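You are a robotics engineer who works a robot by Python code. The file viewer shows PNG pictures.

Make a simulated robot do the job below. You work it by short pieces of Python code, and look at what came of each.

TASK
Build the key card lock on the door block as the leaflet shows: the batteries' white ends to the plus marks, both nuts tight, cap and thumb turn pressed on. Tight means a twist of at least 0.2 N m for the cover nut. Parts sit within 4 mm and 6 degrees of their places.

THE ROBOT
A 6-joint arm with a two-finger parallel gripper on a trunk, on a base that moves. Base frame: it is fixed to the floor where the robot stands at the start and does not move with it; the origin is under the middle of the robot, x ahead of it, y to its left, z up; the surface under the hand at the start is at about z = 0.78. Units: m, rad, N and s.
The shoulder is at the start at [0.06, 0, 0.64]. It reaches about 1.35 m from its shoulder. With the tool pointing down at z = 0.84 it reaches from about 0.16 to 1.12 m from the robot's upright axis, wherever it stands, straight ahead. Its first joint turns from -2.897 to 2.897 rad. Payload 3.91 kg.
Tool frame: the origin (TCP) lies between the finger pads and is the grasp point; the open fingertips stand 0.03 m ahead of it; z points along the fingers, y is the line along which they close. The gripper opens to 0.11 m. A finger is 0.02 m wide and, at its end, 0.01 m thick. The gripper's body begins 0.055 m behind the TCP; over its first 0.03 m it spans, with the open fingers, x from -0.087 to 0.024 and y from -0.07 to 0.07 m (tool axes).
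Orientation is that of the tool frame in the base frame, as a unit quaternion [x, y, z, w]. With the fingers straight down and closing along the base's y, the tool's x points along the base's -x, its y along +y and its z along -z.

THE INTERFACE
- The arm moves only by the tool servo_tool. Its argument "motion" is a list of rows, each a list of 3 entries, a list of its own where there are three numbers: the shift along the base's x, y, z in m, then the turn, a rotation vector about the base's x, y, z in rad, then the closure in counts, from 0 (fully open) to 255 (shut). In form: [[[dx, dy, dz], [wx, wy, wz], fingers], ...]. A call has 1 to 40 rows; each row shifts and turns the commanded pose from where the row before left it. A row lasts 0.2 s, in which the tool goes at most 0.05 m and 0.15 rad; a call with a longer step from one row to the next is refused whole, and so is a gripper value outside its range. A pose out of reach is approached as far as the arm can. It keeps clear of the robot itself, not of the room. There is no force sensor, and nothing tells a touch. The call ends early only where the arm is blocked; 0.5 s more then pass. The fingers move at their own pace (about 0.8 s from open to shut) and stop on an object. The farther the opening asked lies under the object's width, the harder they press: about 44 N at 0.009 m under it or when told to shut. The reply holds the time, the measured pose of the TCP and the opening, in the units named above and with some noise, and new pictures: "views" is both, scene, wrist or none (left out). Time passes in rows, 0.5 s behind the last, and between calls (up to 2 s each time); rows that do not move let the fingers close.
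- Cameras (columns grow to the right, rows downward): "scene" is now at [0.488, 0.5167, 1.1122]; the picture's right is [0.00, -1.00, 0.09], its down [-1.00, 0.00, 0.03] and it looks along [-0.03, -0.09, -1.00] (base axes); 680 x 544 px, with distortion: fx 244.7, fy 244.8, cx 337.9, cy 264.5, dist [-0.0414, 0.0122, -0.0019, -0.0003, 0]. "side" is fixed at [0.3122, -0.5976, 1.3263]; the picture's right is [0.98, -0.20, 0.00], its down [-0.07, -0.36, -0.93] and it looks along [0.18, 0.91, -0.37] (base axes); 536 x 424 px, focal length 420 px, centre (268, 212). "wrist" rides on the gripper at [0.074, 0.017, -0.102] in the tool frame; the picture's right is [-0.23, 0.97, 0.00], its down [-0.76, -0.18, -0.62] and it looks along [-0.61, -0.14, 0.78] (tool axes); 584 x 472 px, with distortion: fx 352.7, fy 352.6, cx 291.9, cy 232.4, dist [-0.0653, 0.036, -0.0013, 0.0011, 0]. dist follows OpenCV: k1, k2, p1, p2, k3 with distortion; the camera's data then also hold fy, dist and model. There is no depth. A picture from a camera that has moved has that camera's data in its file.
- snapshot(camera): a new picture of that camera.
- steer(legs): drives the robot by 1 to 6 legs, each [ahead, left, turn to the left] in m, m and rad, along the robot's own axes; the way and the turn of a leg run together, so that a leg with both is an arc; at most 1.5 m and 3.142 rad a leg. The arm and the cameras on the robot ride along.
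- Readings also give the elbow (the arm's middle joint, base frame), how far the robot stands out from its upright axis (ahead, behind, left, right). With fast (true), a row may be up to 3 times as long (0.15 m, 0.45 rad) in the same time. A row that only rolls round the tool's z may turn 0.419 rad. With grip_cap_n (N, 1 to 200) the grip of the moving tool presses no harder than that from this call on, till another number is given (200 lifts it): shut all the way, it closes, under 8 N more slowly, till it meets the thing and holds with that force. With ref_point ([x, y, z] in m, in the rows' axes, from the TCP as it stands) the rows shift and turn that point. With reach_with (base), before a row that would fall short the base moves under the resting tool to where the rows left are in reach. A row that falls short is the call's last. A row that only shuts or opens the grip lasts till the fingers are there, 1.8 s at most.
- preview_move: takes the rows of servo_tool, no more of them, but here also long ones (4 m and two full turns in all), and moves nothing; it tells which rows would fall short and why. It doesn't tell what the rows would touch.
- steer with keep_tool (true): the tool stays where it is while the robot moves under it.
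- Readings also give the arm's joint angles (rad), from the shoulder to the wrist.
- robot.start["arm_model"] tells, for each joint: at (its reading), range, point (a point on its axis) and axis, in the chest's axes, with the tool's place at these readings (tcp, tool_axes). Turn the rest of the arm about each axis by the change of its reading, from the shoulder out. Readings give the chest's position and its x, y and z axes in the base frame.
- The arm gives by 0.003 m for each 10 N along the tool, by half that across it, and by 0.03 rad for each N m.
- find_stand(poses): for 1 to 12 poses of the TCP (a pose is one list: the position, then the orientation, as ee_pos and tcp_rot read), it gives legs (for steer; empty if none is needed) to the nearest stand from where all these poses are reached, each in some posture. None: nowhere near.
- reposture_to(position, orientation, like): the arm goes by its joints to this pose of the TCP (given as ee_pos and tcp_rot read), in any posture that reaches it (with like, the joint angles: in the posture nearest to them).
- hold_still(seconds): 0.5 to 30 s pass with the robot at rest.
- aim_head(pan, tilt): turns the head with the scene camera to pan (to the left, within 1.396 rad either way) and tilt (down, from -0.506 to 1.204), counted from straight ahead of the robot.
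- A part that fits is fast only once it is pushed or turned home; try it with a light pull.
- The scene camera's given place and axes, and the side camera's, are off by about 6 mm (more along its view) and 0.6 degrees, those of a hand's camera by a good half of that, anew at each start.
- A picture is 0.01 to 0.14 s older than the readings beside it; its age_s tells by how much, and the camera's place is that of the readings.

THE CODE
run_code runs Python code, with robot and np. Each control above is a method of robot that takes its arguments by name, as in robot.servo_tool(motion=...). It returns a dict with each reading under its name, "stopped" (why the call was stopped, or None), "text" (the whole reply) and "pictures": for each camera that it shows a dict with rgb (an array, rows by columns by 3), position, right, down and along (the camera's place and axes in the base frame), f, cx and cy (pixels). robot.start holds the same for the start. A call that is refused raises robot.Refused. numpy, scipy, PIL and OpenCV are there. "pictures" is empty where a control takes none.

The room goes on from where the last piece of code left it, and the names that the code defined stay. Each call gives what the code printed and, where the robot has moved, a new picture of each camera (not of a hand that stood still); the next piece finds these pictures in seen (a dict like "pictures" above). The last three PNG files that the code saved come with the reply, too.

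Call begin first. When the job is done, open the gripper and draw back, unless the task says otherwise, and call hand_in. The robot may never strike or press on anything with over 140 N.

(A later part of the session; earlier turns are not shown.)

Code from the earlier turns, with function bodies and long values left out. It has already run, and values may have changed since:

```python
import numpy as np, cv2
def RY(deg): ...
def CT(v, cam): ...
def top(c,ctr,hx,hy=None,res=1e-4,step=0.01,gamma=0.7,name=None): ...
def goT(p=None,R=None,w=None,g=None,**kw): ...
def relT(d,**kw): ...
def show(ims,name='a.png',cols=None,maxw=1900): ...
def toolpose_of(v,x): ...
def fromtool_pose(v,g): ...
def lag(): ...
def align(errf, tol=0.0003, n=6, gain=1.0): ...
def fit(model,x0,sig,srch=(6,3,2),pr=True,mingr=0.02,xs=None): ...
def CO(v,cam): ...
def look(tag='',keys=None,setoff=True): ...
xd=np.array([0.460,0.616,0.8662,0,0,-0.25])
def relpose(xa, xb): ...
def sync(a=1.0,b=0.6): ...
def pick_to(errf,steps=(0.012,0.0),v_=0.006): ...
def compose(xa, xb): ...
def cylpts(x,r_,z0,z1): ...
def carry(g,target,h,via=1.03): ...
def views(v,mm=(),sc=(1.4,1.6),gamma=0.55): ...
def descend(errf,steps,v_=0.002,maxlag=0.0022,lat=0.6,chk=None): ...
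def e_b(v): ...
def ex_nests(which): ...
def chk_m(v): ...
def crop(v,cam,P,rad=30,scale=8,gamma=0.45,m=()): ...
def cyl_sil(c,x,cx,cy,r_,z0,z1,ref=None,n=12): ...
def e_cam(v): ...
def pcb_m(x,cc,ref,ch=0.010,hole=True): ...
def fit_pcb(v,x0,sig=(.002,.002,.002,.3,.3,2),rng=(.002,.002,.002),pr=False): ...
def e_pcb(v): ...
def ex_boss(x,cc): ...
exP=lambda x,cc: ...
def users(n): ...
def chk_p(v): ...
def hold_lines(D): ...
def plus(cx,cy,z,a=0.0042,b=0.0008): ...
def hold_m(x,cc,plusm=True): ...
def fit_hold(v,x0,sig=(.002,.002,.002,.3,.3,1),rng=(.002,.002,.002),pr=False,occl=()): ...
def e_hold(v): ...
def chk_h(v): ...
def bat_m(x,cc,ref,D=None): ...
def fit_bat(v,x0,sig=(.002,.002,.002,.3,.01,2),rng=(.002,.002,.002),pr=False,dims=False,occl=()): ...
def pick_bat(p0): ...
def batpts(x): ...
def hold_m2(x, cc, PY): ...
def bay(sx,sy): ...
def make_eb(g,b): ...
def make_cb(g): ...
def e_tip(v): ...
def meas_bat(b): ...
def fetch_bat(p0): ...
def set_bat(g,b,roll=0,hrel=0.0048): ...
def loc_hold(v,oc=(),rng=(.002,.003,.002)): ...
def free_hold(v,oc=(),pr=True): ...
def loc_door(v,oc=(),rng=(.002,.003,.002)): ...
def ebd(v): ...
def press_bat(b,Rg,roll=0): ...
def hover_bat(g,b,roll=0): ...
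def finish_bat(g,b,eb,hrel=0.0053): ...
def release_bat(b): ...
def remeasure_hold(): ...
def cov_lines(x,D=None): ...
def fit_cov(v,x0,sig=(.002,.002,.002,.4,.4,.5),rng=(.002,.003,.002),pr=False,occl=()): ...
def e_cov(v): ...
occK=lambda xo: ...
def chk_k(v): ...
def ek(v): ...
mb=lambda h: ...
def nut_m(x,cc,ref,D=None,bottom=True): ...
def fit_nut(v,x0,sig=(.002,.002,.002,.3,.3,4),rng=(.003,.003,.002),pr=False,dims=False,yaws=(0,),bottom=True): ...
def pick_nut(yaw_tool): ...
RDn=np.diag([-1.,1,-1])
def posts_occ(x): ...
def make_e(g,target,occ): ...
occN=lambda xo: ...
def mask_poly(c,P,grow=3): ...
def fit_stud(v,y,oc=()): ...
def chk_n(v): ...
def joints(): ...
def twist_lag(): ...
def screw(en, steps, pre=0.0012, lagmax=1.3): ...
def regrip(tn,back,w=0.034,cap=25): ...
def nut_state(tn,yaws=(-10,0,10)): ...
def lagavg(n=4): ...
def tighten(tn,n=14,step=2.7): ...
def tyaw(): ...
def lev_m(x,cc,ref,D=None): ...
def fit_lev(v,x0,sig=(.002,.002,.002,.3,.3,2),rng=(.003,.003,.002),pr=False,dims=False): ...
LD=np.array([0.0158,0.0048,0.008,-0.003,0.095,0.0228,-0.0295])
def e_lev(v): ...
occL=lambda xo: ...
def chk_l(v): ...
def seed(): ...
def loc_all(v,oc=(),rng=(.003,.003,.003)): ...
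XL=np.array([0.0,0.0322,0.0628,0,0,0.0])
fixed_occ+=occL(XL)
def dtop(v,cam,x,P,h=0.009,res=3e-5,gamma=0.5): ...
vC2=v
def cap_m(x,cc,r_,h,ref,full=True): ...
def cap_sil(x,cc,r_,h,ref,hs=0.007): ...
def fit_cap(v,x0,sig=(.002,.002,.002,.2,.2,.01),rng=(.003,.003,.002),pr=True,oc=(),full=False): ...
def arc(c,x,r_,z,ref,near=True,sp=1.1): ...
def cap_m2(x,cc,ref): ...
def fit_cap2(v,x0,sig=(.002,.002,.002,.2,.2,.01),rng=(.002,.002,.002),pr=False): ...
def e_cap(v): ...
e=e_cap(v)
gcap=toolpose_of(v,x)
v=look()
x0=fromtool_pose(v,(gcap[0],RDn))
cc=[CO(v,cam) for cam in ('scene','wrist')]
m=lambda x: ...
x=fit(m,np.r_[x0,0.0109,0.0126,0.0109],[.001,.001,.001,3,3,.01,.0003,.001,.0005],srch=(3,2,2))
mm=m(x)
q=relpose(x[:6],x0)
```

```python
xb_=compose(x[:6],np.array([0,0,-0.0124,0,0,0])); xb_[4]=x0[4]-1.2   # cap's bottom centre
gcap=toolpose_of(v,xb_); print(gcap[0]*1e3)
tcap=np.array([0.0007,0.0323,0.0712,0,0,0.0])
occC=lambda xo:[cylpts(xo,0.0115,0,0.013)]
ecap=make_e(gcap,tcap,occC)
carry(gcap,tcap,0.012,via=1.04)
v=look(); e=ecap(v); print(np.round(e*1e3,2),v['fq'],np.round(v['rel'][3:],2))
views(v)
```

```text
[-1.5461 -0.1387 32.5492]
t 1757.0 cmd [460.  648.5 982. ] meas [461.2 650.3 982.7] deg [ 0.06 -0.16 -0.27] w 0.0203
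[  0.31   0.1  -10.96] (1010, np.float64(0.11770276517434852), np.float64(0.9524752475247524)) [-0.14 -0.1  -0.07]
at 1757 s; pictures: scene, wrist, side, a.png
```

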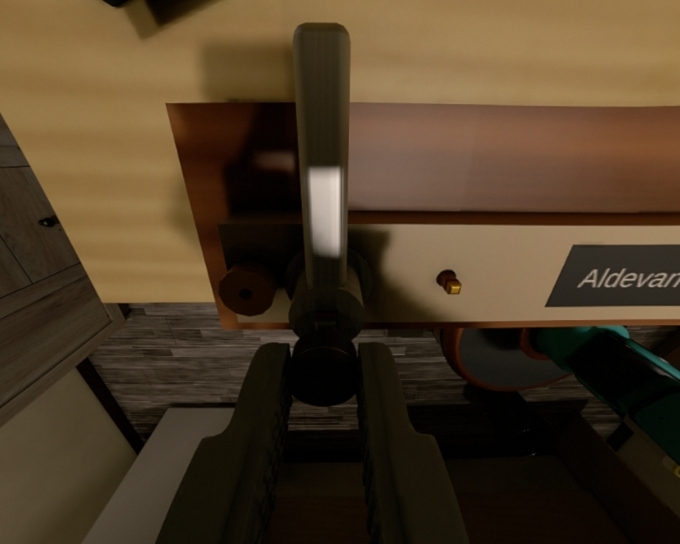

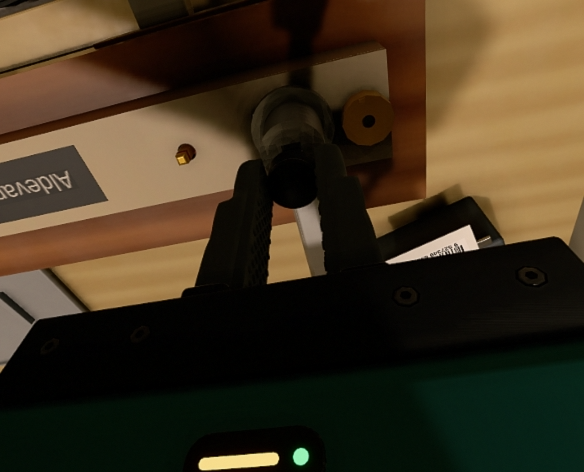

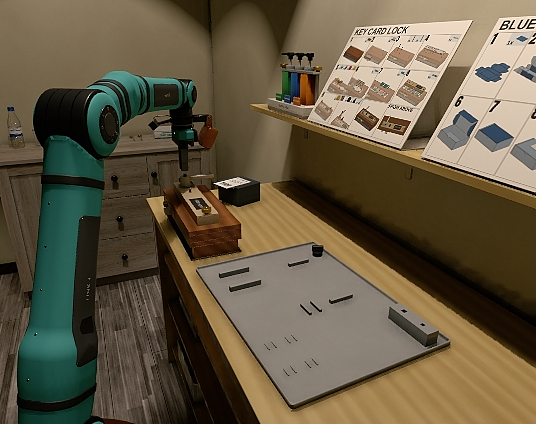

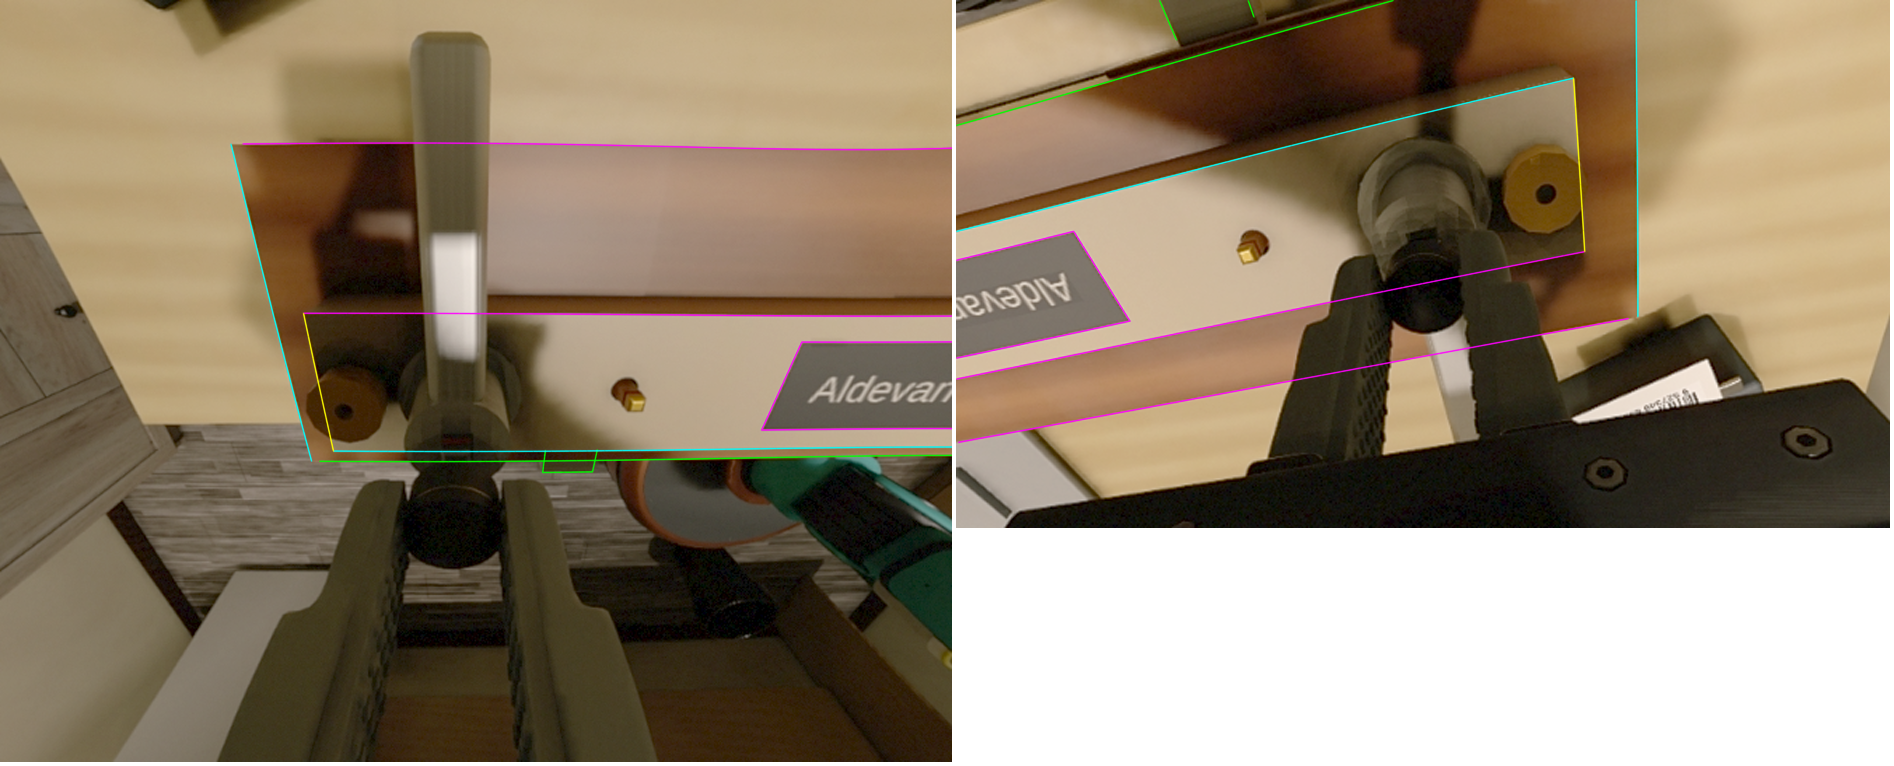

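```python
def chk_cap(v,pr=False):
    xb0=fromtool_pose(v,gcap); x0=compose(xb0,np.array([0,0,0.0124,0,0,0])); cc=[CO(v,cam) for cam in ('scene','wrist')]
    m=lambda x:[arc(cc[0],x,0.0111,0,x0,False,1.1),arc(cc[0],x,0.0107,-0.0124,x0,True,1.1),arc(cc[1],x,0.0107,-0.0124,x0,True,1.1),arc(cc[1],x,0.0108,0,x0,True,0.9),arc(cc[1],x,0.0111,0,x0,False,1.1)]
    x=fit(m,x0,[.0005,.0003,.002,1,3,.01],srch=(3,2,2),pr=False); q=relpose(x,x0); v['mh']=m(x); v['qh']=q
    bad=abs(q[2])>0.001 or max(abs(q[3:5]))>4
    if bad or pr: print('      in hand',np.round(q[:3]*1e3,1),np.round(q[3:],1),np.round(fit.q,2))
    return not bad
v,e,ok=descend(ecap,[0.005,0.0035],chk=lambda v:chk_cap(v,True),lat=0.5)
v,e,ok=align(ecap,0.0003,5,0.7); print(ok,lag())
P=fromtool_pose(v,gcap)[:3]
show([crop(v,'scene',P,70,6,0.4),crop(v,'wrist',P,70,6,0.4)])
```

```text
down 5.0: err mm [ 0.57 -0.29 -5.45] lag -0.5 w 0.0203
      in hand [-0.1  0.  -0.1] [ 0.1  0.  -0. ] [103.     0.2    0.84]
   down 3.5: err mm [ 0.39 -0.92 -1.24] lag -1.0 w 0.0203
      in hand [ 0.  -0.1 -0.1] [ 0.3  0.5 -0. ] [102.     0.21   0.86]
   err mm [ 0.38 -0.92 -1.28]
   err mm [-0.83  0.34 -1.7 ]
   err mm [ 0.1   0.57 -2.12]
   err mm [-0.06 -0.29 -1.55]
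True [ 0.0011  0.0022 -0.0005]
at 1763 s; pictures: scene, wrist, side, a.png
```

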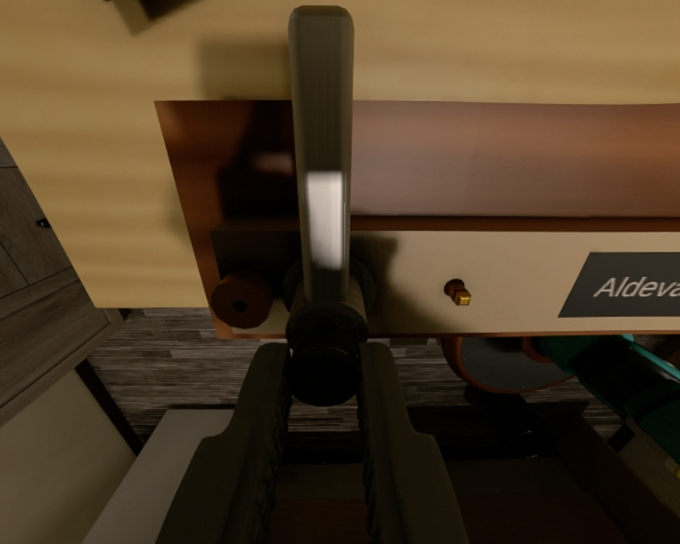

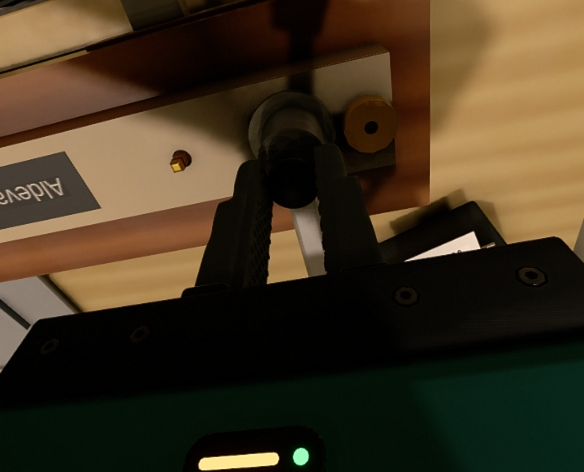

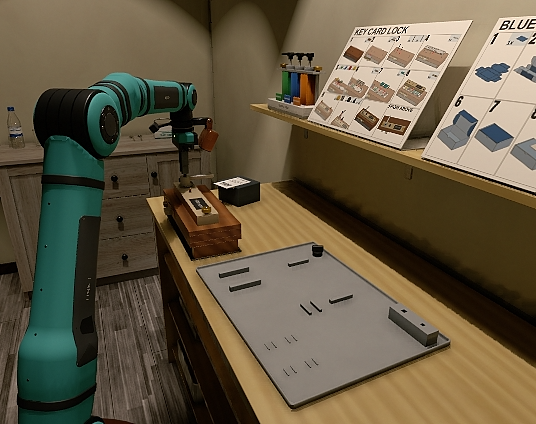

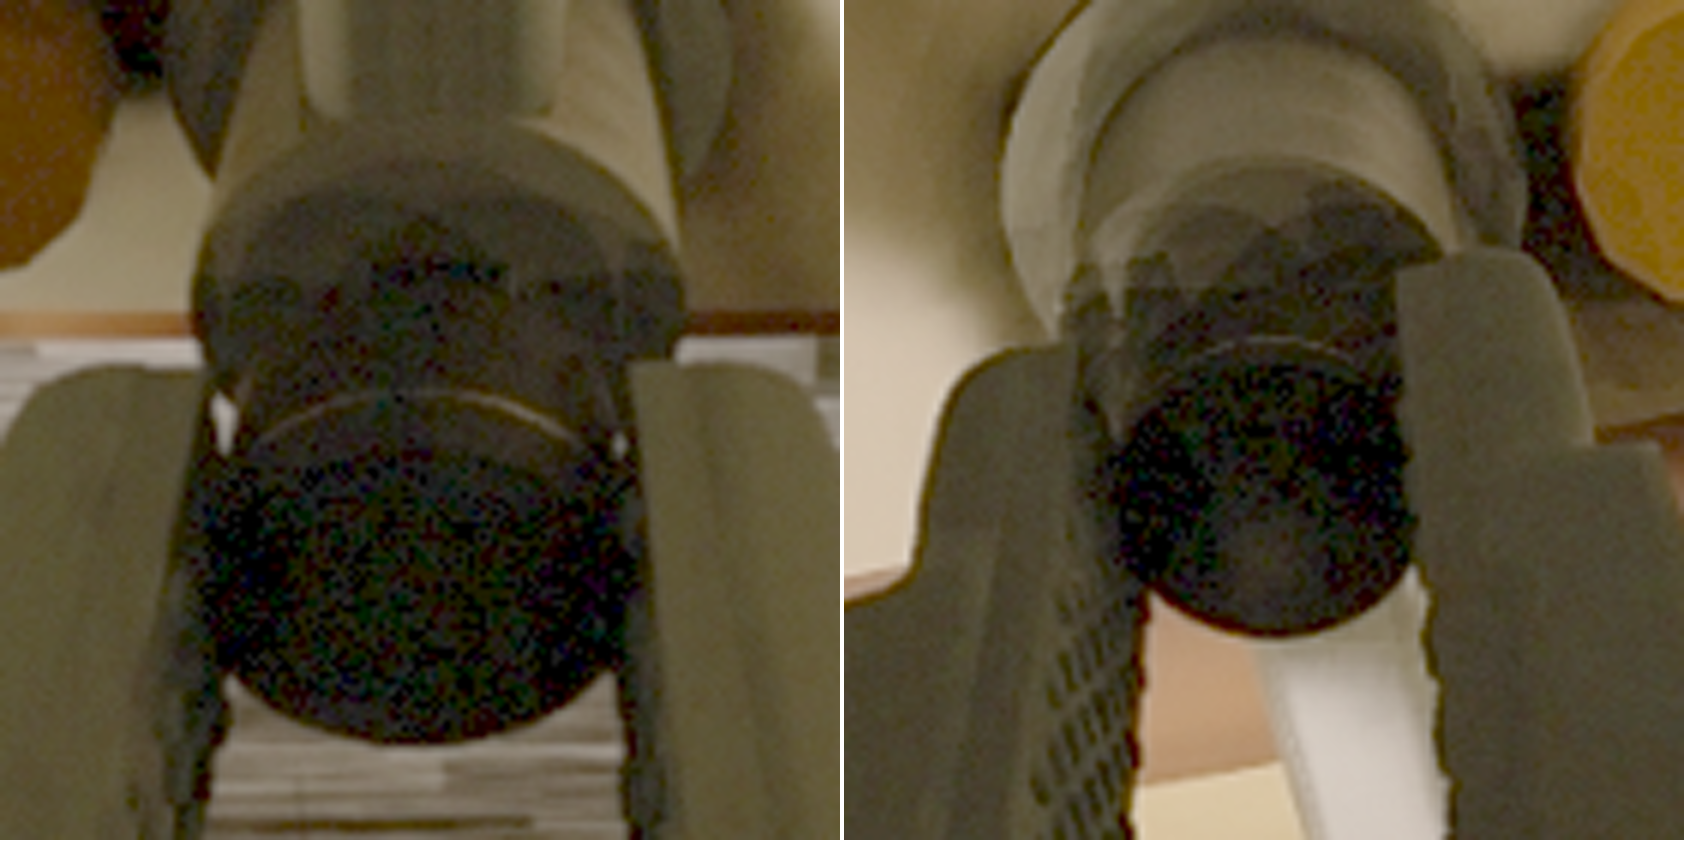

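```python
def creep(errf,n,d=0.001,lat=0.3,maxc=0.002,chk=None,stop=None):
    v=look(); e=errf(v); z=e[2]
    for k in range(n):
        relT([lat*e[0],lat*e[1],-d],v=0.001,wait=2,q=True); z+=d; v=look(); e=errf(v); c=z-e[2]
        ok=chk(v) if chk else True
        print('  err',np.round(e*1e3,2),'compress %.1f'%(c*1e3),'lag',np.round(lag()*1e3,1),'hand',np.round(v['qh'][2]*1e3,1) if chk else '',np.round(v['qh'][3:5],1) if chk else '')
        if c>maxc or not ok or (stop is not None and e[2]>stop): break
    return v,e,c
v,e,c=creep(ecap,8,chk=chk_cap,maxc=0.002,stop=0.0055)
```

```text
err [ 0.82  0.04 -0.98] compress 0.4 lag [-0.4  1.1 -0.7] hand -0.1 [ 0.1 -0.2]
  err [ 0.68  0.26 -0.4 ] compress 0.8 lag [0.9 0.3 0.4] hand -0.1 [-0.  -0.2]
  err [0.55 0.51 0.15] compress 1.3 lag [0.9 0.  0.8] hand -0.1 [-0.   0.2]
  err [-0.55  0.06  1.27] compress 1.2 lag [1.1 1.7 0.7] hand -0.0 [ 0.  -0.1]
  err [0.34 0.31 2.95] compress 0.5 lag [-0.2  1.8  1. ] hand -0.1 [ 0.1 -0.1]
  err [ 0.07 -0.23  4.25] compress 0.2 lag [-0.1  0.4 -0.2] hand -0.1 [0.1 0.2]
  err [-0.04  0.01  4.8 ] compress 0.6 lag [0.7 0.7 0.4] hand -0.0 [-0.3 -0.5]
  err [-0.26 -0.3   5.89] compress 0.6 lag [1.4 1.3 1.7] hand -0.0 [-0.1 -0.3]
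at 1773 s; pictures: scene, wrist, side
```

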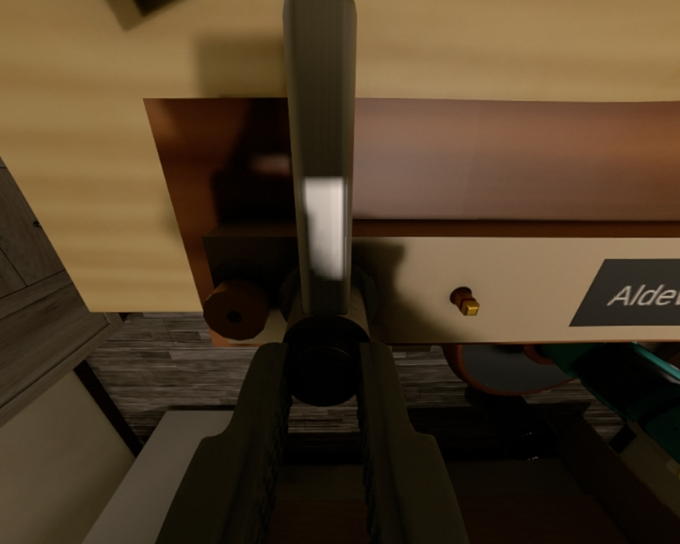

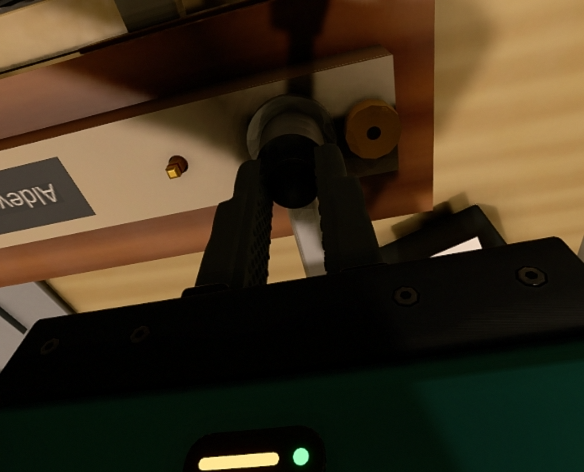

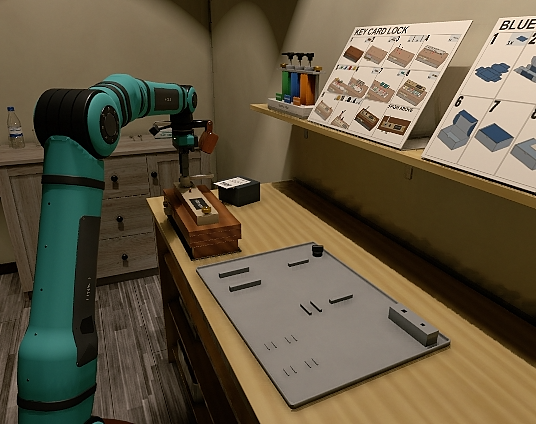

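```python
v,e,c=creep(ecap,5,chk=chk_cap,maxc=0.002,stop=0.0088)
P=fromtool_pose(v,gcap)[:3]
show([crop(v,'scene',P,70,6,0.4),crop(v,'wrist',P,70,6,0.4)])
```

```text
err [-0.36 -0.07  6.49] compress 0.4 lag [0.7 1.5 0.9] hand -0.1 [-0.2  0. ]
  err [0.23 0.34 7.53] compress 0.4 lag [0.1 0.1 1.5] hand -0.1 [-0.2  0.2]
  err [-0.04 -0.22  8.44] compress 0.5 lag [0.7 1.  0.3] hand -0.1 [-0.1  0.2]
  err [-0.1   0.08  8.54] compress 1.4 lag [0.8 0.8 1.2] hand -0.1 [-0.2  0.6]
  err [-0.22 -0.19  8.58] compress 2.3 lag [0.9 1.  2.2] hand -0.1 [-0.1 -0.2]
at 1779 s; pictures: scene, wrist, side, a.png
```

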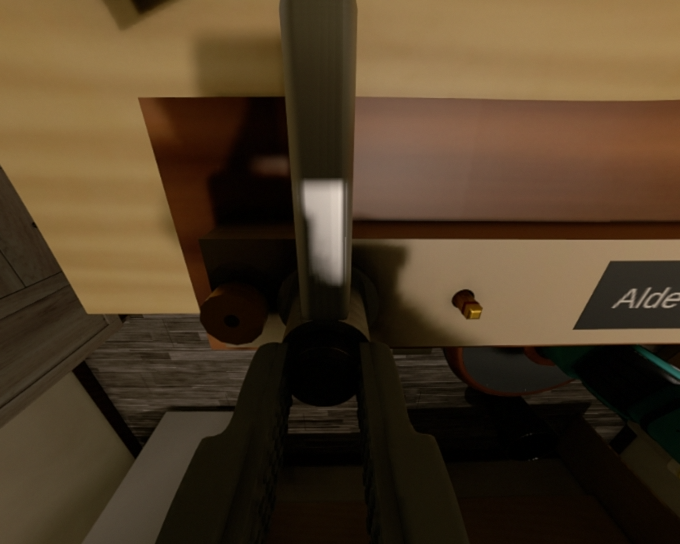

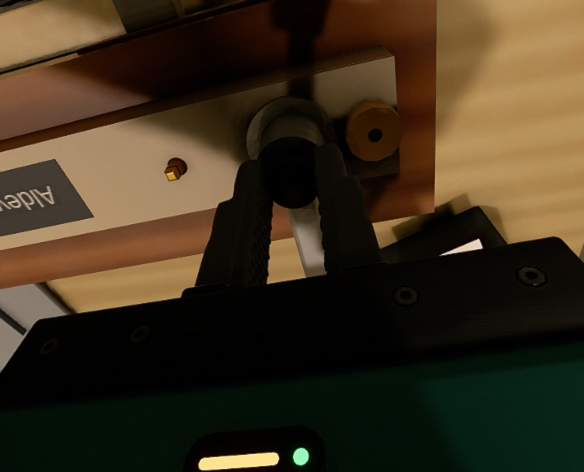

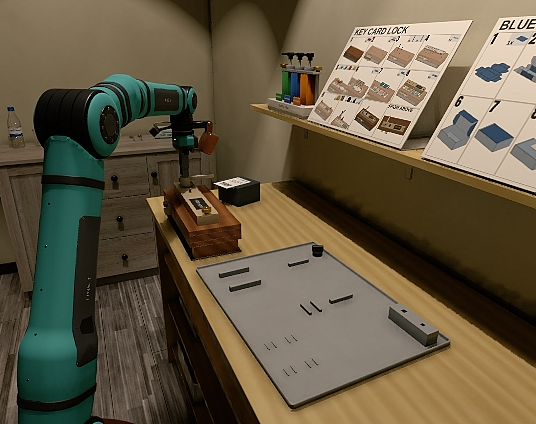

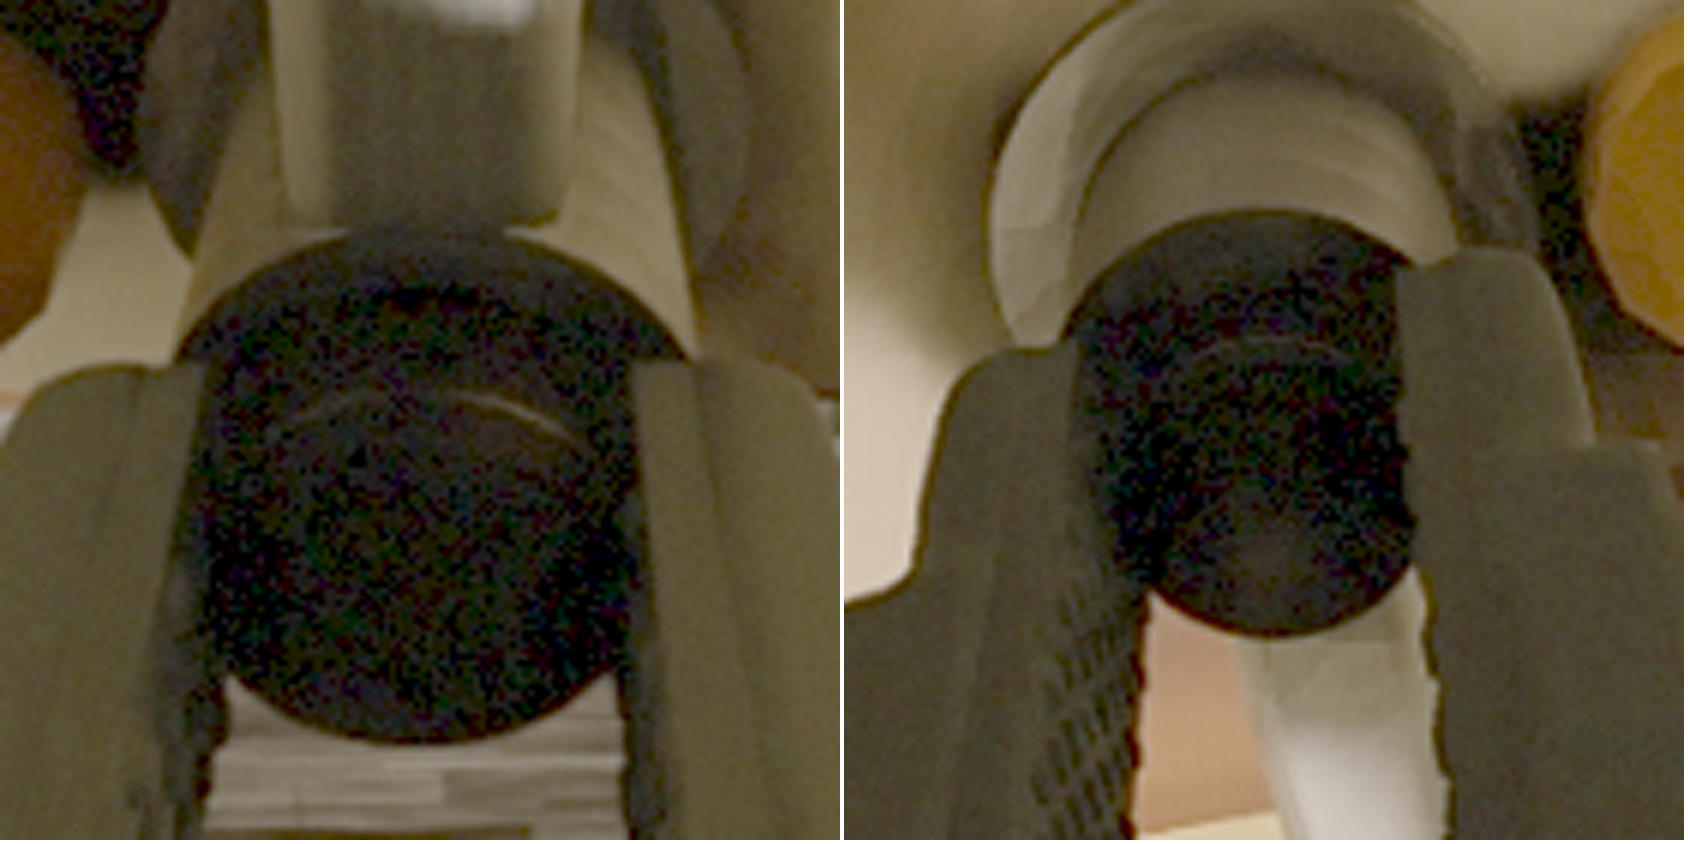

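```python
v,e,c=creep(ecap,5,chk=chk_cap,lat=0.0,maxc=0.0046,stop=0.012)
```

```text
err [-0.29 -0.    8.55] compress 1.0 lag [1.2 0.8 3.2] hand -0.1 [0.  0.2]
  err [-0.76  0.46  8.51] compress 2.0 lag [1.7 0.9 5. ] hand -0.1 [-0.1  0.1]
  err [-0.28  0.77  8.52] compress 3.0 lag [1.2 0.5 5.9] hand -0.1 [-0.2 -0.4]
  err [0.31 0.35 8.53] compress 4.0 lag [-0.   0.2  7.1] hand -0.1 [ 0.  -0.5]
  err [0.04 0.75 8.57] compress 5.0 lag [ 0.3 -0.3  8.1] hand -0.1 [-0.2 -0.2]
at 1785 s; pictures: scene, wrist, side
```

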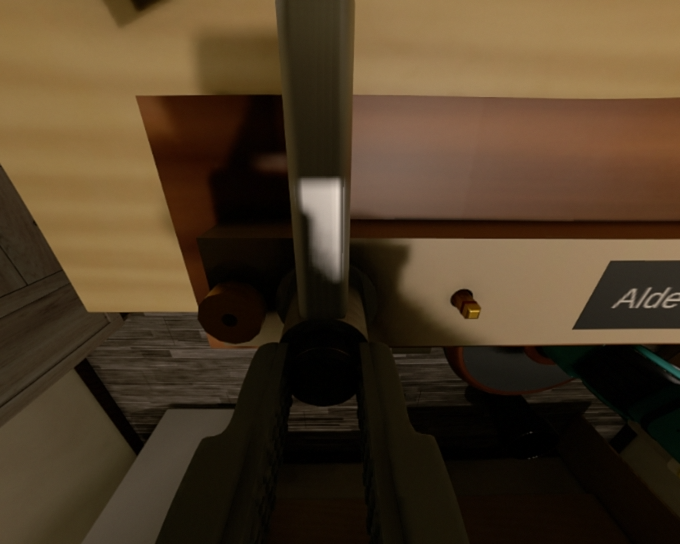

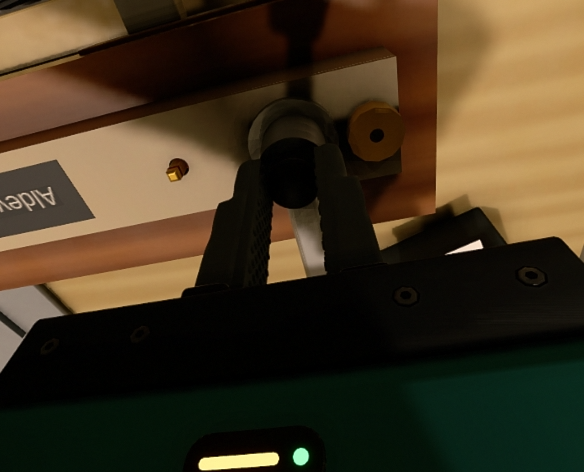

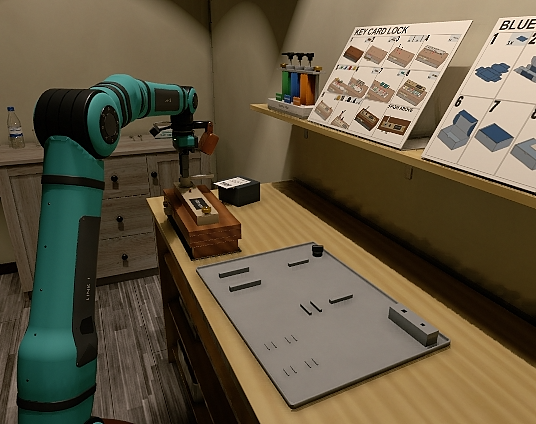

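```python
def lev_state(v):
    xl,mm=fit_lev(v,compose(v['xd'],XL),sig=(.001,.001,.002,1,1,3),rng=(0.001,0.001,0.001)); r_=relpose(xl,v['xd']); return np.round(np.r_[r_[:3]*1e3,r_[3:]],2)
relT([0,0,0.005],v=0.001,wait=2,q=True); v=look(); e=ecap(v); print(np.round(e*1e3,2),np.round(lag()*1e3,1),lev_state(v))
for k in range(7):
    relT([0,0,0.001],v=0.001,wait=2,q=True); v=look(); e=ecap(v); chk_cap(v); print(np.round(e*1e3,2),np.round(lag()*1e3,1),'hand',np.round(v['qh'][2]*1e3,1),lev_state(v))
    if e[2]<0.0075: break
```

```text
[ 0.16 -0.52  8.42] [-0.4  1.3  3.8] [ 0.33 31.85 62.2  -0.12  0.14 -0.03]
[-0.06 -0.05  8.29] [-0.1  0.8  2.9] hand -0.2 [ 0.32 31.81 62.   -0.03  0.04 -0.08]
[-0.3  -0.45  8.29] [0.2 1.2 1.9] hand -0.1 [ 0.48 31.94 61.85 -0.1   0.02 -0.23]
[ 0.67 -0.29  8.08] [-0.8  0.9  1.1] hand -0.0 [ 0.32 32.05 62.14 -0.17  0.14 -0.34]
[ 0.49 -0.27  7.56] [ 0.5  0.9 -0.5] hand -0.1 [ 0.33 32.18 62.   -0.26 -0.01 -0.67]
[ 0.34 -0.7   6.48] [ 0.4  2.2 -1. ] hand -0.2 [ 0.24 32.23 62.02  0.04  0.01 -0.85]
at 1791 s; pictures: scene, wrist, side
```

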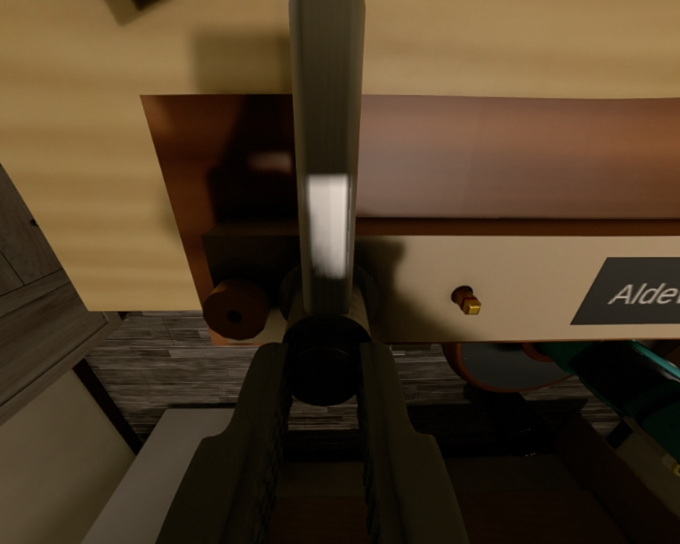

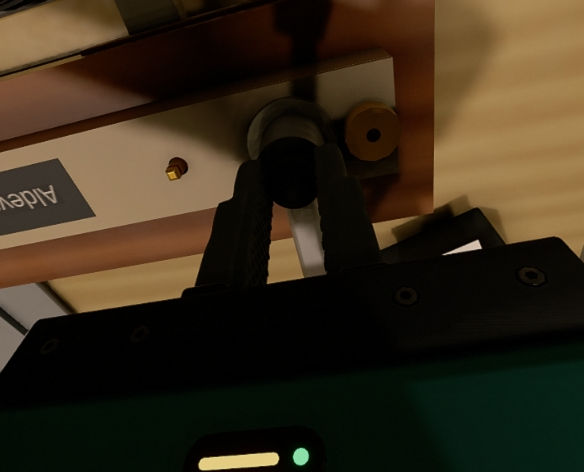

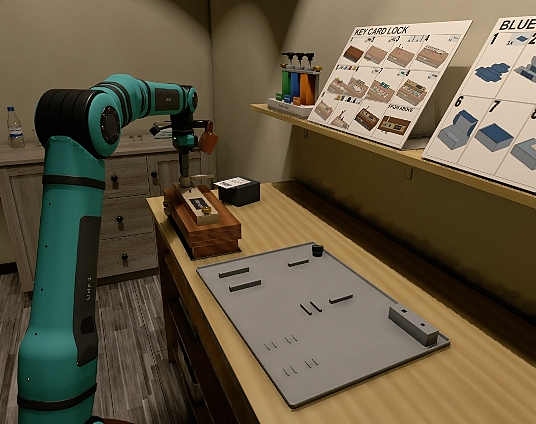

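```python
print(LD)
relT([0,0,-0.0015],v=0.001,wait=2,q=True)
def capstate():
    v=look(); e=ecap(v); r_=v['rel']; xo=relpose(v['xo'],v['xd']); L=lev_state(v)
    print('cap',np.round(xo[:3]*1e3,2),'lever',L[[0,1,2,5]],'diff',np.round(xo[:2]*1e3-L[:2],2),'lag',np.round(lag()*1e3,1)); return v,xo,L
v,xo,L=capstate(); rec=[]
for sgn,lim in ((-1,0.0302),(1,0.0342)):
    for k in range(14):
        relT([0.3*(0.0003-xo[0]),sgn*0.0005,0.3*(0.0640-xo[2])],v=0.001,wait=1,q=True); v,xo,L=capstate(); rec.append(np.r_[xo[:3]*1e3,L])
        if sgn*(xo[1]-lim)>0 or abs(L[1]-32.2)>0.7 and sgn*(L[1]-32.2)>0: break
```

```text
[ 0.0158  0.0048  0.008  -0.003   0.095   0.0228 -0.0295]
cap [ 0.46 32.61 62.99] lever [ 0.43 32.05 61.58 -0.72] diff [0.03 0.56] lag [ 1.   2.1 -0.1]
cap [ 0.46 32.62 62.98] lever [ 0.33 32.18 62.06 -0.81] diff [0.13 0.44] lag [ 1.1  2.6 -0.5]
cap [ 0.76 32.   63.66] lever [ 0.17 32.2  62.12 -0.74] diff [ 0.59 -0.2 ] lag [0.8 1.9 1. ]
cap [ 0.86 30.77 64.06] lever [ 0.28 31.61 62.19  0.35] diff [ 0.58 -0.84] lag [0.7 0.5 0.6]
cap [-0.   30.67 63.44] lever [ 0.16 31.55 62.06  0.48] diff [-0.16 -0.88] lag [ 0.6  1.6 -0.9]
cap [ 0.   30.67 63.4 ] lever [ 0.08 31.51 62.37  0.5 ] diff [-0.08 -0.84] lag [ 0.5  2.1 -1. ]
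cap [ 0.09 29.92 63.62] lever [ 0.05 30.77 62.01  1.97] diff [ 0.04 -0.85] lag [ 0.7  1.3 -1.1]
cap [ 1.25 30.71 63.73] lever [ 0.62 30.93 62.5   1.49] diff [ 0.63 -0.22] lag [ 0.9  1.6 -0.2]
cap [ 0.34 30.63 64.16] lever [ 0.33 30.87 62.31  1.52] diff [ 0.01 -0.24] lag [ 0.8  1.2 -0.2]
cap [ 0.46 31.43 64.32] lever [ 0.49 30.98 61.96  1.49] diff [-0.03  0.45] lag [ 2.   1.7 -0.9]
cap [ 0.46 31.44 64.38] lever [ 0.38 30.93 62.26  1.53] diff [0.08 0.51] lag [ 2.   1.2 -0.7]
cap [-0.11 32.33 64.32] lever [ 0.38 31.86 62.23 -0.  ] diff [-0.49  0.47] lag [1.1 0.9 0.4]
cap [ 1.09 32.79 64.41] lever [ 0.46 32.   62.33 -0.23] diff [0.63 0.79] lag [1.  1.8 0.4]
cap [ 0.32 32.85 64.1 ] lever [ 0.31 32.45 61.99 -0.96] diff [0.01 0.4 ] lag [0.9 2.4 0.2]
cap [ 0.42 33.13 64.17] lever [ 0.25 32.36 62.23 -0.96] diff [0.17 0.77] lag [1.1 2.4 0.3]
cap [ 0.49 33.41 64.3 ] lever [ 0.3  32.66 62.01 -1.47] diff [0.19 0.75] lag [1.  1.2 0.1]
cap [-0.04 34.01 64.61] lever [ 1.15 32.2  62.14 -1.01] diff [-1.19  1.81] lag [0.8 2.5 1. ]
cap [-0.01 34.01 64.64] lever [ 0.13 33.41 62.36 -0.21] diff [-0.14  0.6 ] lag [0.8 2.  1.2]
at 1808 s; pictures: scene, wrist, side
```

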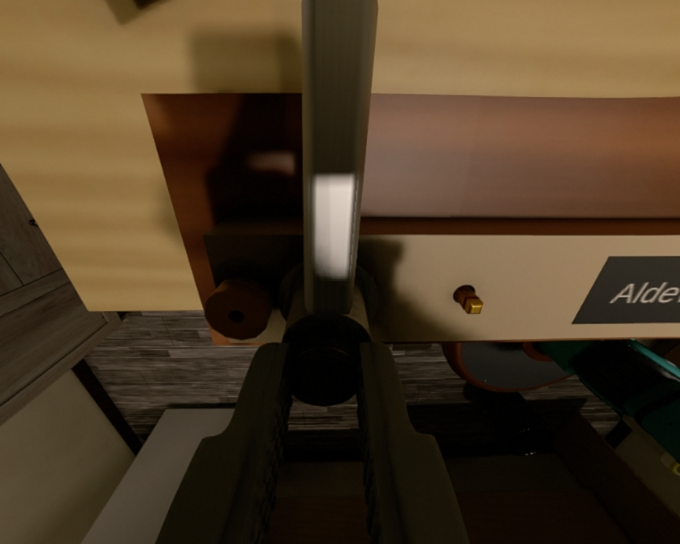

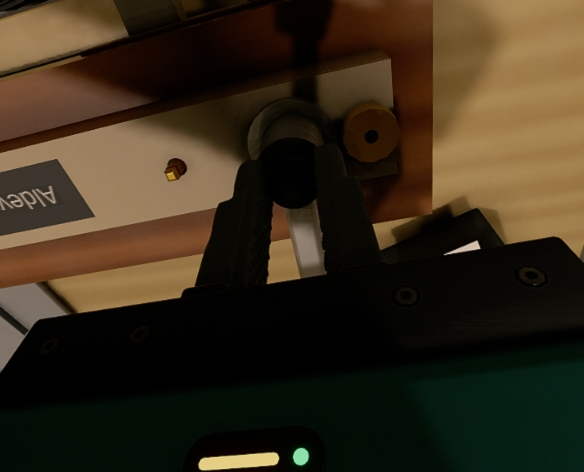

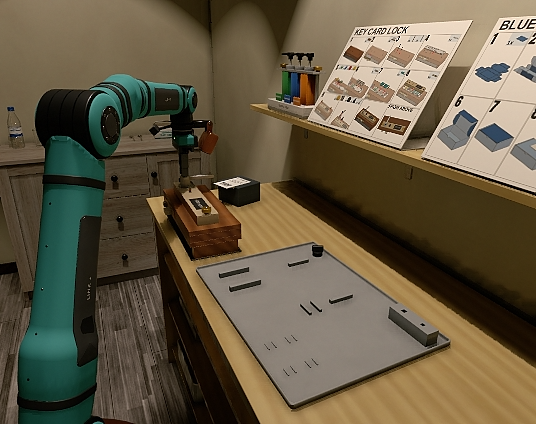

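```python
def lev_state(v):
    best=None
    for yw in (0,-2.5,2.5):
        x0=compose(v['xd'],XL+np.array([0,-yw*0.00055,0,0,0,yw])); xl,mm=fit_lev(v,x0,sig=(.001,.001,.002,1,1,3),rng=(0.001,0.001,0.001)); sc=fit.q[0]*fit.q[2]
        if best is None or sc>best[0]: best=(sc,xl,mm)
    v['ml']=best[2]; r_=relpose(best[1],v['xd']); return np.round(np.r_[r_[:3]*1e3,r_[3:]],2)
v,xo,L=capstate()
for k in range(12):
    relT([0.3*(0.0002-xo[0]),-0.0005,0.3*(0.0638-xo[2])],v=0.001,wait=1,q=True); v,xo,L=capstate()
    if L[1]<32.25: break
```

```text
cap [-0.01 34.   64.65] lever [ 0.17 33.36 62.21 -2.62] diff [-0.18  0.64] lag [0.8 2.  1.2]
cap [ 0.1  34.18 64.16] lever [ 0.08 33.6  62.   -2.98] diff [0.02 0.58] lag [0.8 2.6 1. ]
cap [ 0.19 33.72 64.21] lever [ 0.   33.56 62.23 -2.98] diff [0.19 0.16] lag [0.9 2.6 1.2]
cap [ 0.38 33.12 64.07] lever [ 0.   33.53 62.16 -2.95] diff [ 0.38 -0.41] lag [-0.1  1.6  0.4]
cap [ 0.51 32.9  63.33] lever [ 0.09 33.51 62.13 -2.94] diff [ 0.42 -0.61] lag [ 0.8  1.3 -0.2]
cap [-0.38 32.74 63.62] lever [-0.03 33.39 62.29 -2.51] diff [-0.35 -0.65] lag [0.6 0.9 0.7]
cap [ 0.72 32.48 63.84] lever [ 0.29 33.18 62.16 -2.19] diff [ 0.43 -0.7 ] lag [0.9 2.5 1.4]
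cap [ 0.81 32.22 63.16] lever [ 0.26 32.93 62.43 -1.74] diff [ 0.55 -0.71] lag [1.8 2.2 0.3]
cap [ 0.29 31.93 63.57] lever [-0.01 32.7  62.27 -1.17] diff [ 0.3  -0.77] lag [1.6 2.1 0.8]
cap [ 0.42 30.96 63.9 ] lever [-0.21 31.81 62.4   0.53] diff [ 0.63 -0.85] lag [1.7 1.9 0.2]
at 1816 s; pictures: scene, wrist, side
```

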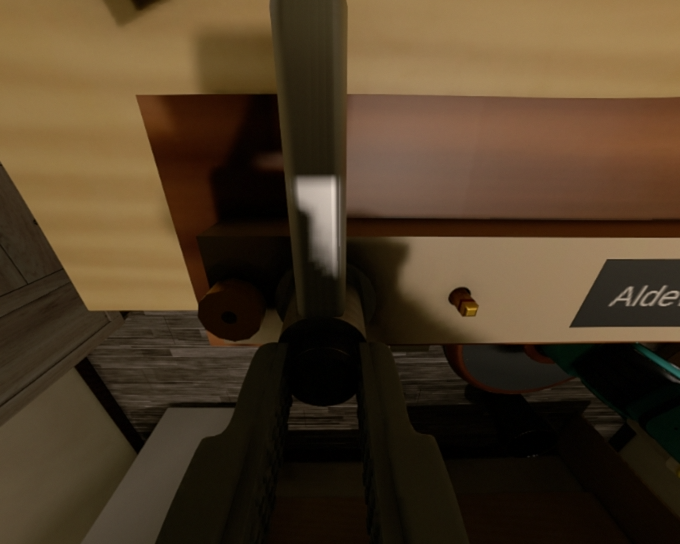

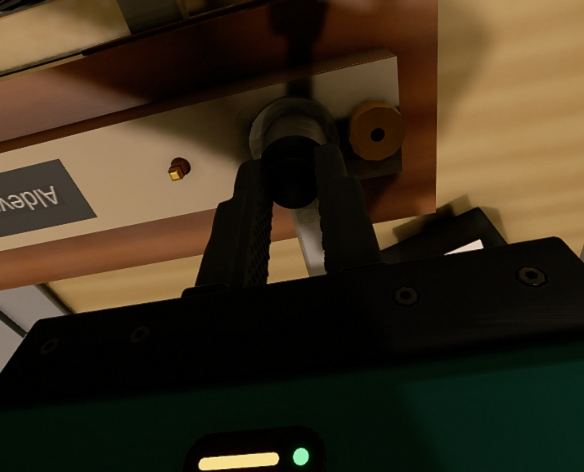

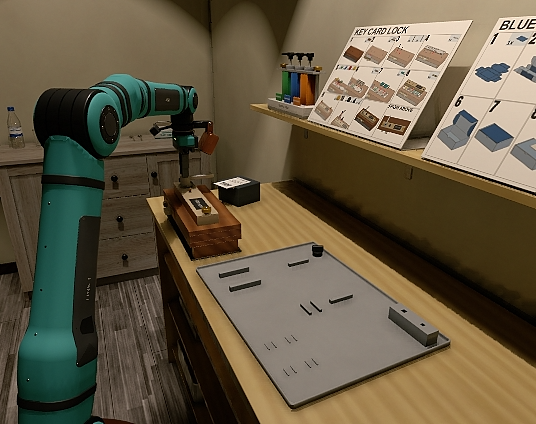

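```python
tcap=np.array([0.0002,0.0319,0.0712,0,0,0.0]); ecap=make_e(gcap,tcap,occC)
v,e,ok=align(ecap,0.0004,5,0.6)
v,e,c=creep(ecap,4,chk=chk_cap,lat=0.3,maxc=0.0015)
v,e,c=creep(ecap,3,d=0.002,chk=chk_cap,lat=0.0,maxc=0.0055)
print(lev_state(v))
relT([0,0,0.0055],v=0.001,wait=2,q=True); v,xo,L=capstate()
goT(w=0.034,wait=3); relT([0,0,0.018],v=0.004,wait=2)
v=look(); x=loc_all(v,[cylpts(compose(xd,tcap),0.0115,-0.009,0.005)]); print(lev_state(v))
xc,mm=fit_cap2(v,compose(x,tcap+[0,0,0.0039,0,0,0]),sig=(.001,.001,.002,2,2,.01),rng=(.001,.001,.001),pr=True); r_=relpose(xc,x); print('cap top',np.round(r_[:3]*1e3,2),np.round(r_[3:],1))
show([crop(v,'scene',xc[:3],70,6,0.4,mm),crop(v,'wrist',xc[:3],70,6,0.4,mm)])
```

```text
err mm [-0.21  0.92  7.3 ]
   err mm [-0.22  0.94  7.3 ]
   err mm [-0.38  0.17  7.12]
  err [0.51 0.39 7.76] compress 0.3 lag [0.7 1.7 1. ] hand 0.0 [ 0.1 -1.3]
  err [ 1.09 -0.03  8.27] compress 0.8 lag [1.2 0.8 1.3] hand -0.1 [-0.1 -0.2]
  err [ 1.1  -0.06  8.27] compress 1.8 lag [0.8 0.8 2.3] hand -0.1 [ 0.  -0.5]
  err [ 0.32 -0.19  8.31] compress 2.0 lag [0.2 2.9 4.2] hand -0.1 [ 0.  -0.5]
  err [ 0.29 -0.25  8.34] compress 3.9 lag [0.2 3.  6.1] hand -0.1 [-0.1 -0.7]
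  err [0.28 0.23 8.39] compress 5.9 lag [0.2 2.4 8.1] hand -0.1 [-0.1 -0.4]
[-0.17 31.77 62.24 -0.02  0.18  0.56]
cap [ 0.31 31.72 62.88] lever [-0.25 31.74 62.28  0.57] diff [ 0.56 -0.02] lag [0.6 2.5 2.7]
t 1829.0 cmd [459.8 647.8 960.8] meas [461.2 648.5 960.4] deg [-0.03  0.08 -0.16] w 0.0343
t 1830.5 cmd [459.8 647.8 978.8] meas [460.4 648.  980.3] deg [-0.03  0.08 -0.16] w 0.0343
[-0.16 31.88 62.54 -0.09 -0.    0.57]
fit n 148 med px 0.23 inl 0.86 x [ 0.4597  0.6486  0.9427 -0.0165 -1.9126 -0.3392]
cap top [-0.9  32.37 75.46] [-0.2 -1.8  0. ]
at 1831 s; pictures: scene, wrist, side, a.png
```

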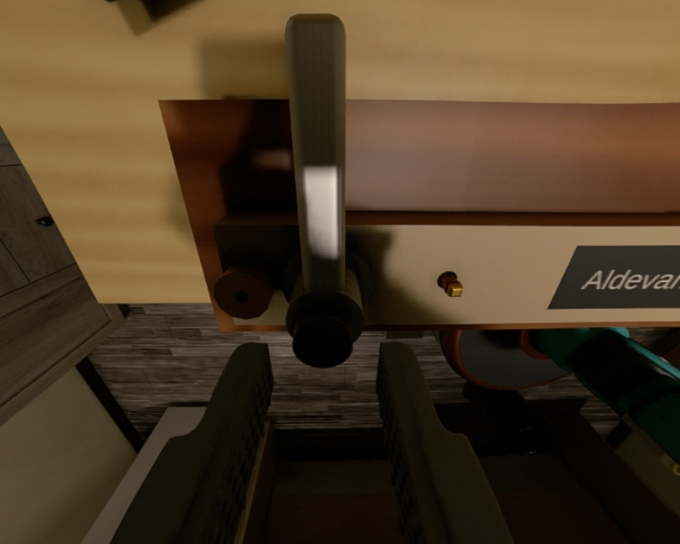

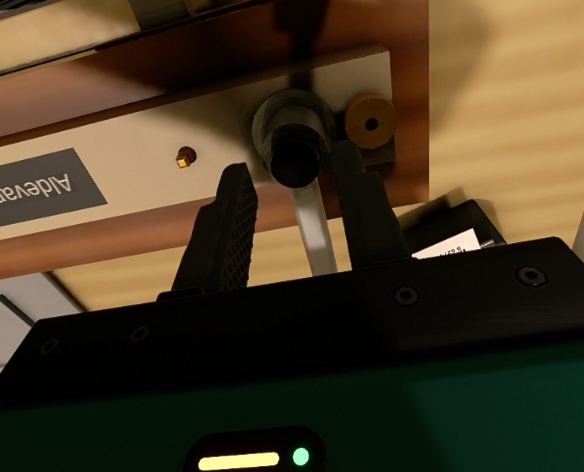

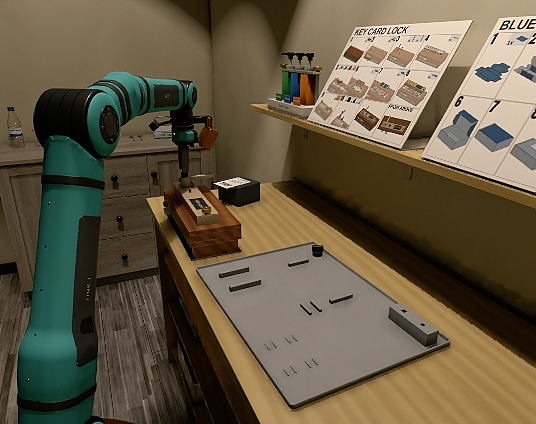

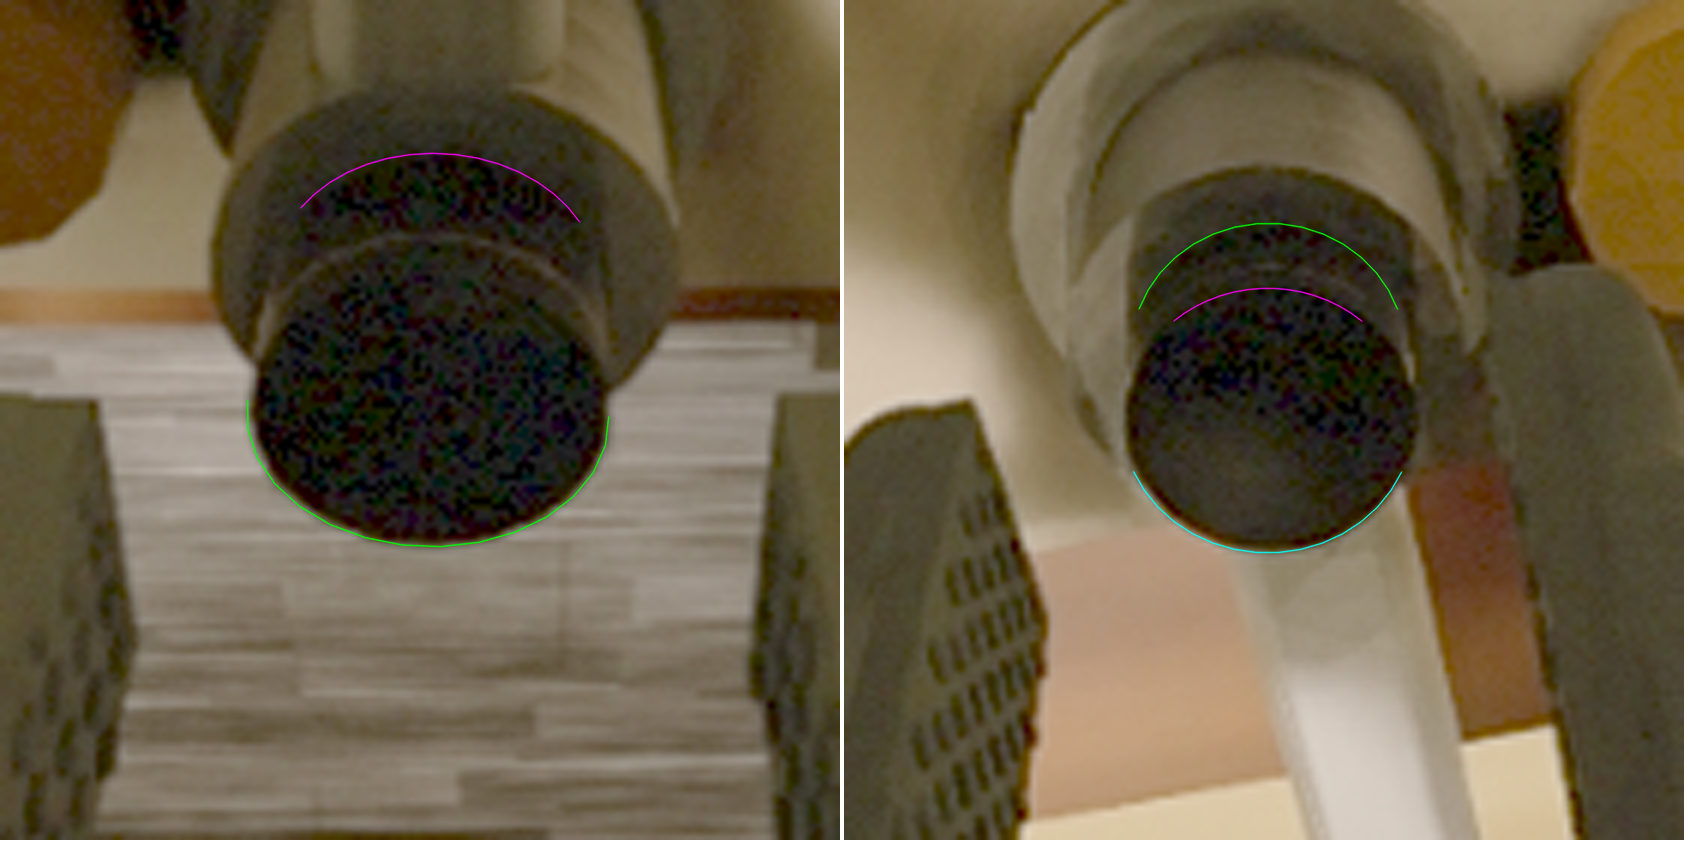

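```python
fixed_occ.append(cylpts(tcap,0.0118,-0.009,0.005))
relT([0,0,0.03],v=0.01,wait=0,q=True)
goT([0.48,0.56,1.03],RY(0),w=0.06,v=0.025,wait=0,q=True)
goT([0.57,0.28,1.02],v=0.035,wait=0,q=True)
goT([0.64,0.215,0.92],v=0.025,wait=2,q=True); sync()
goT([0.685,0.195,0.875],w=0.11,v=0.012,wait=2)
v=look(); vT1=v; P=[0.725,0.245,0.80]
show([crop(v,'scene',P,70,6,0.45),crop(v,'wrist',P,70,6,0.45)])
```

```text
t 1839.0 cmd [685. 195. 875.] meas [683.5 196.2 874.4] deg [-0.06  0.1  -0.12] w 0.1102
at 1839 s; pictures: scene, wrist, side, a.png
```

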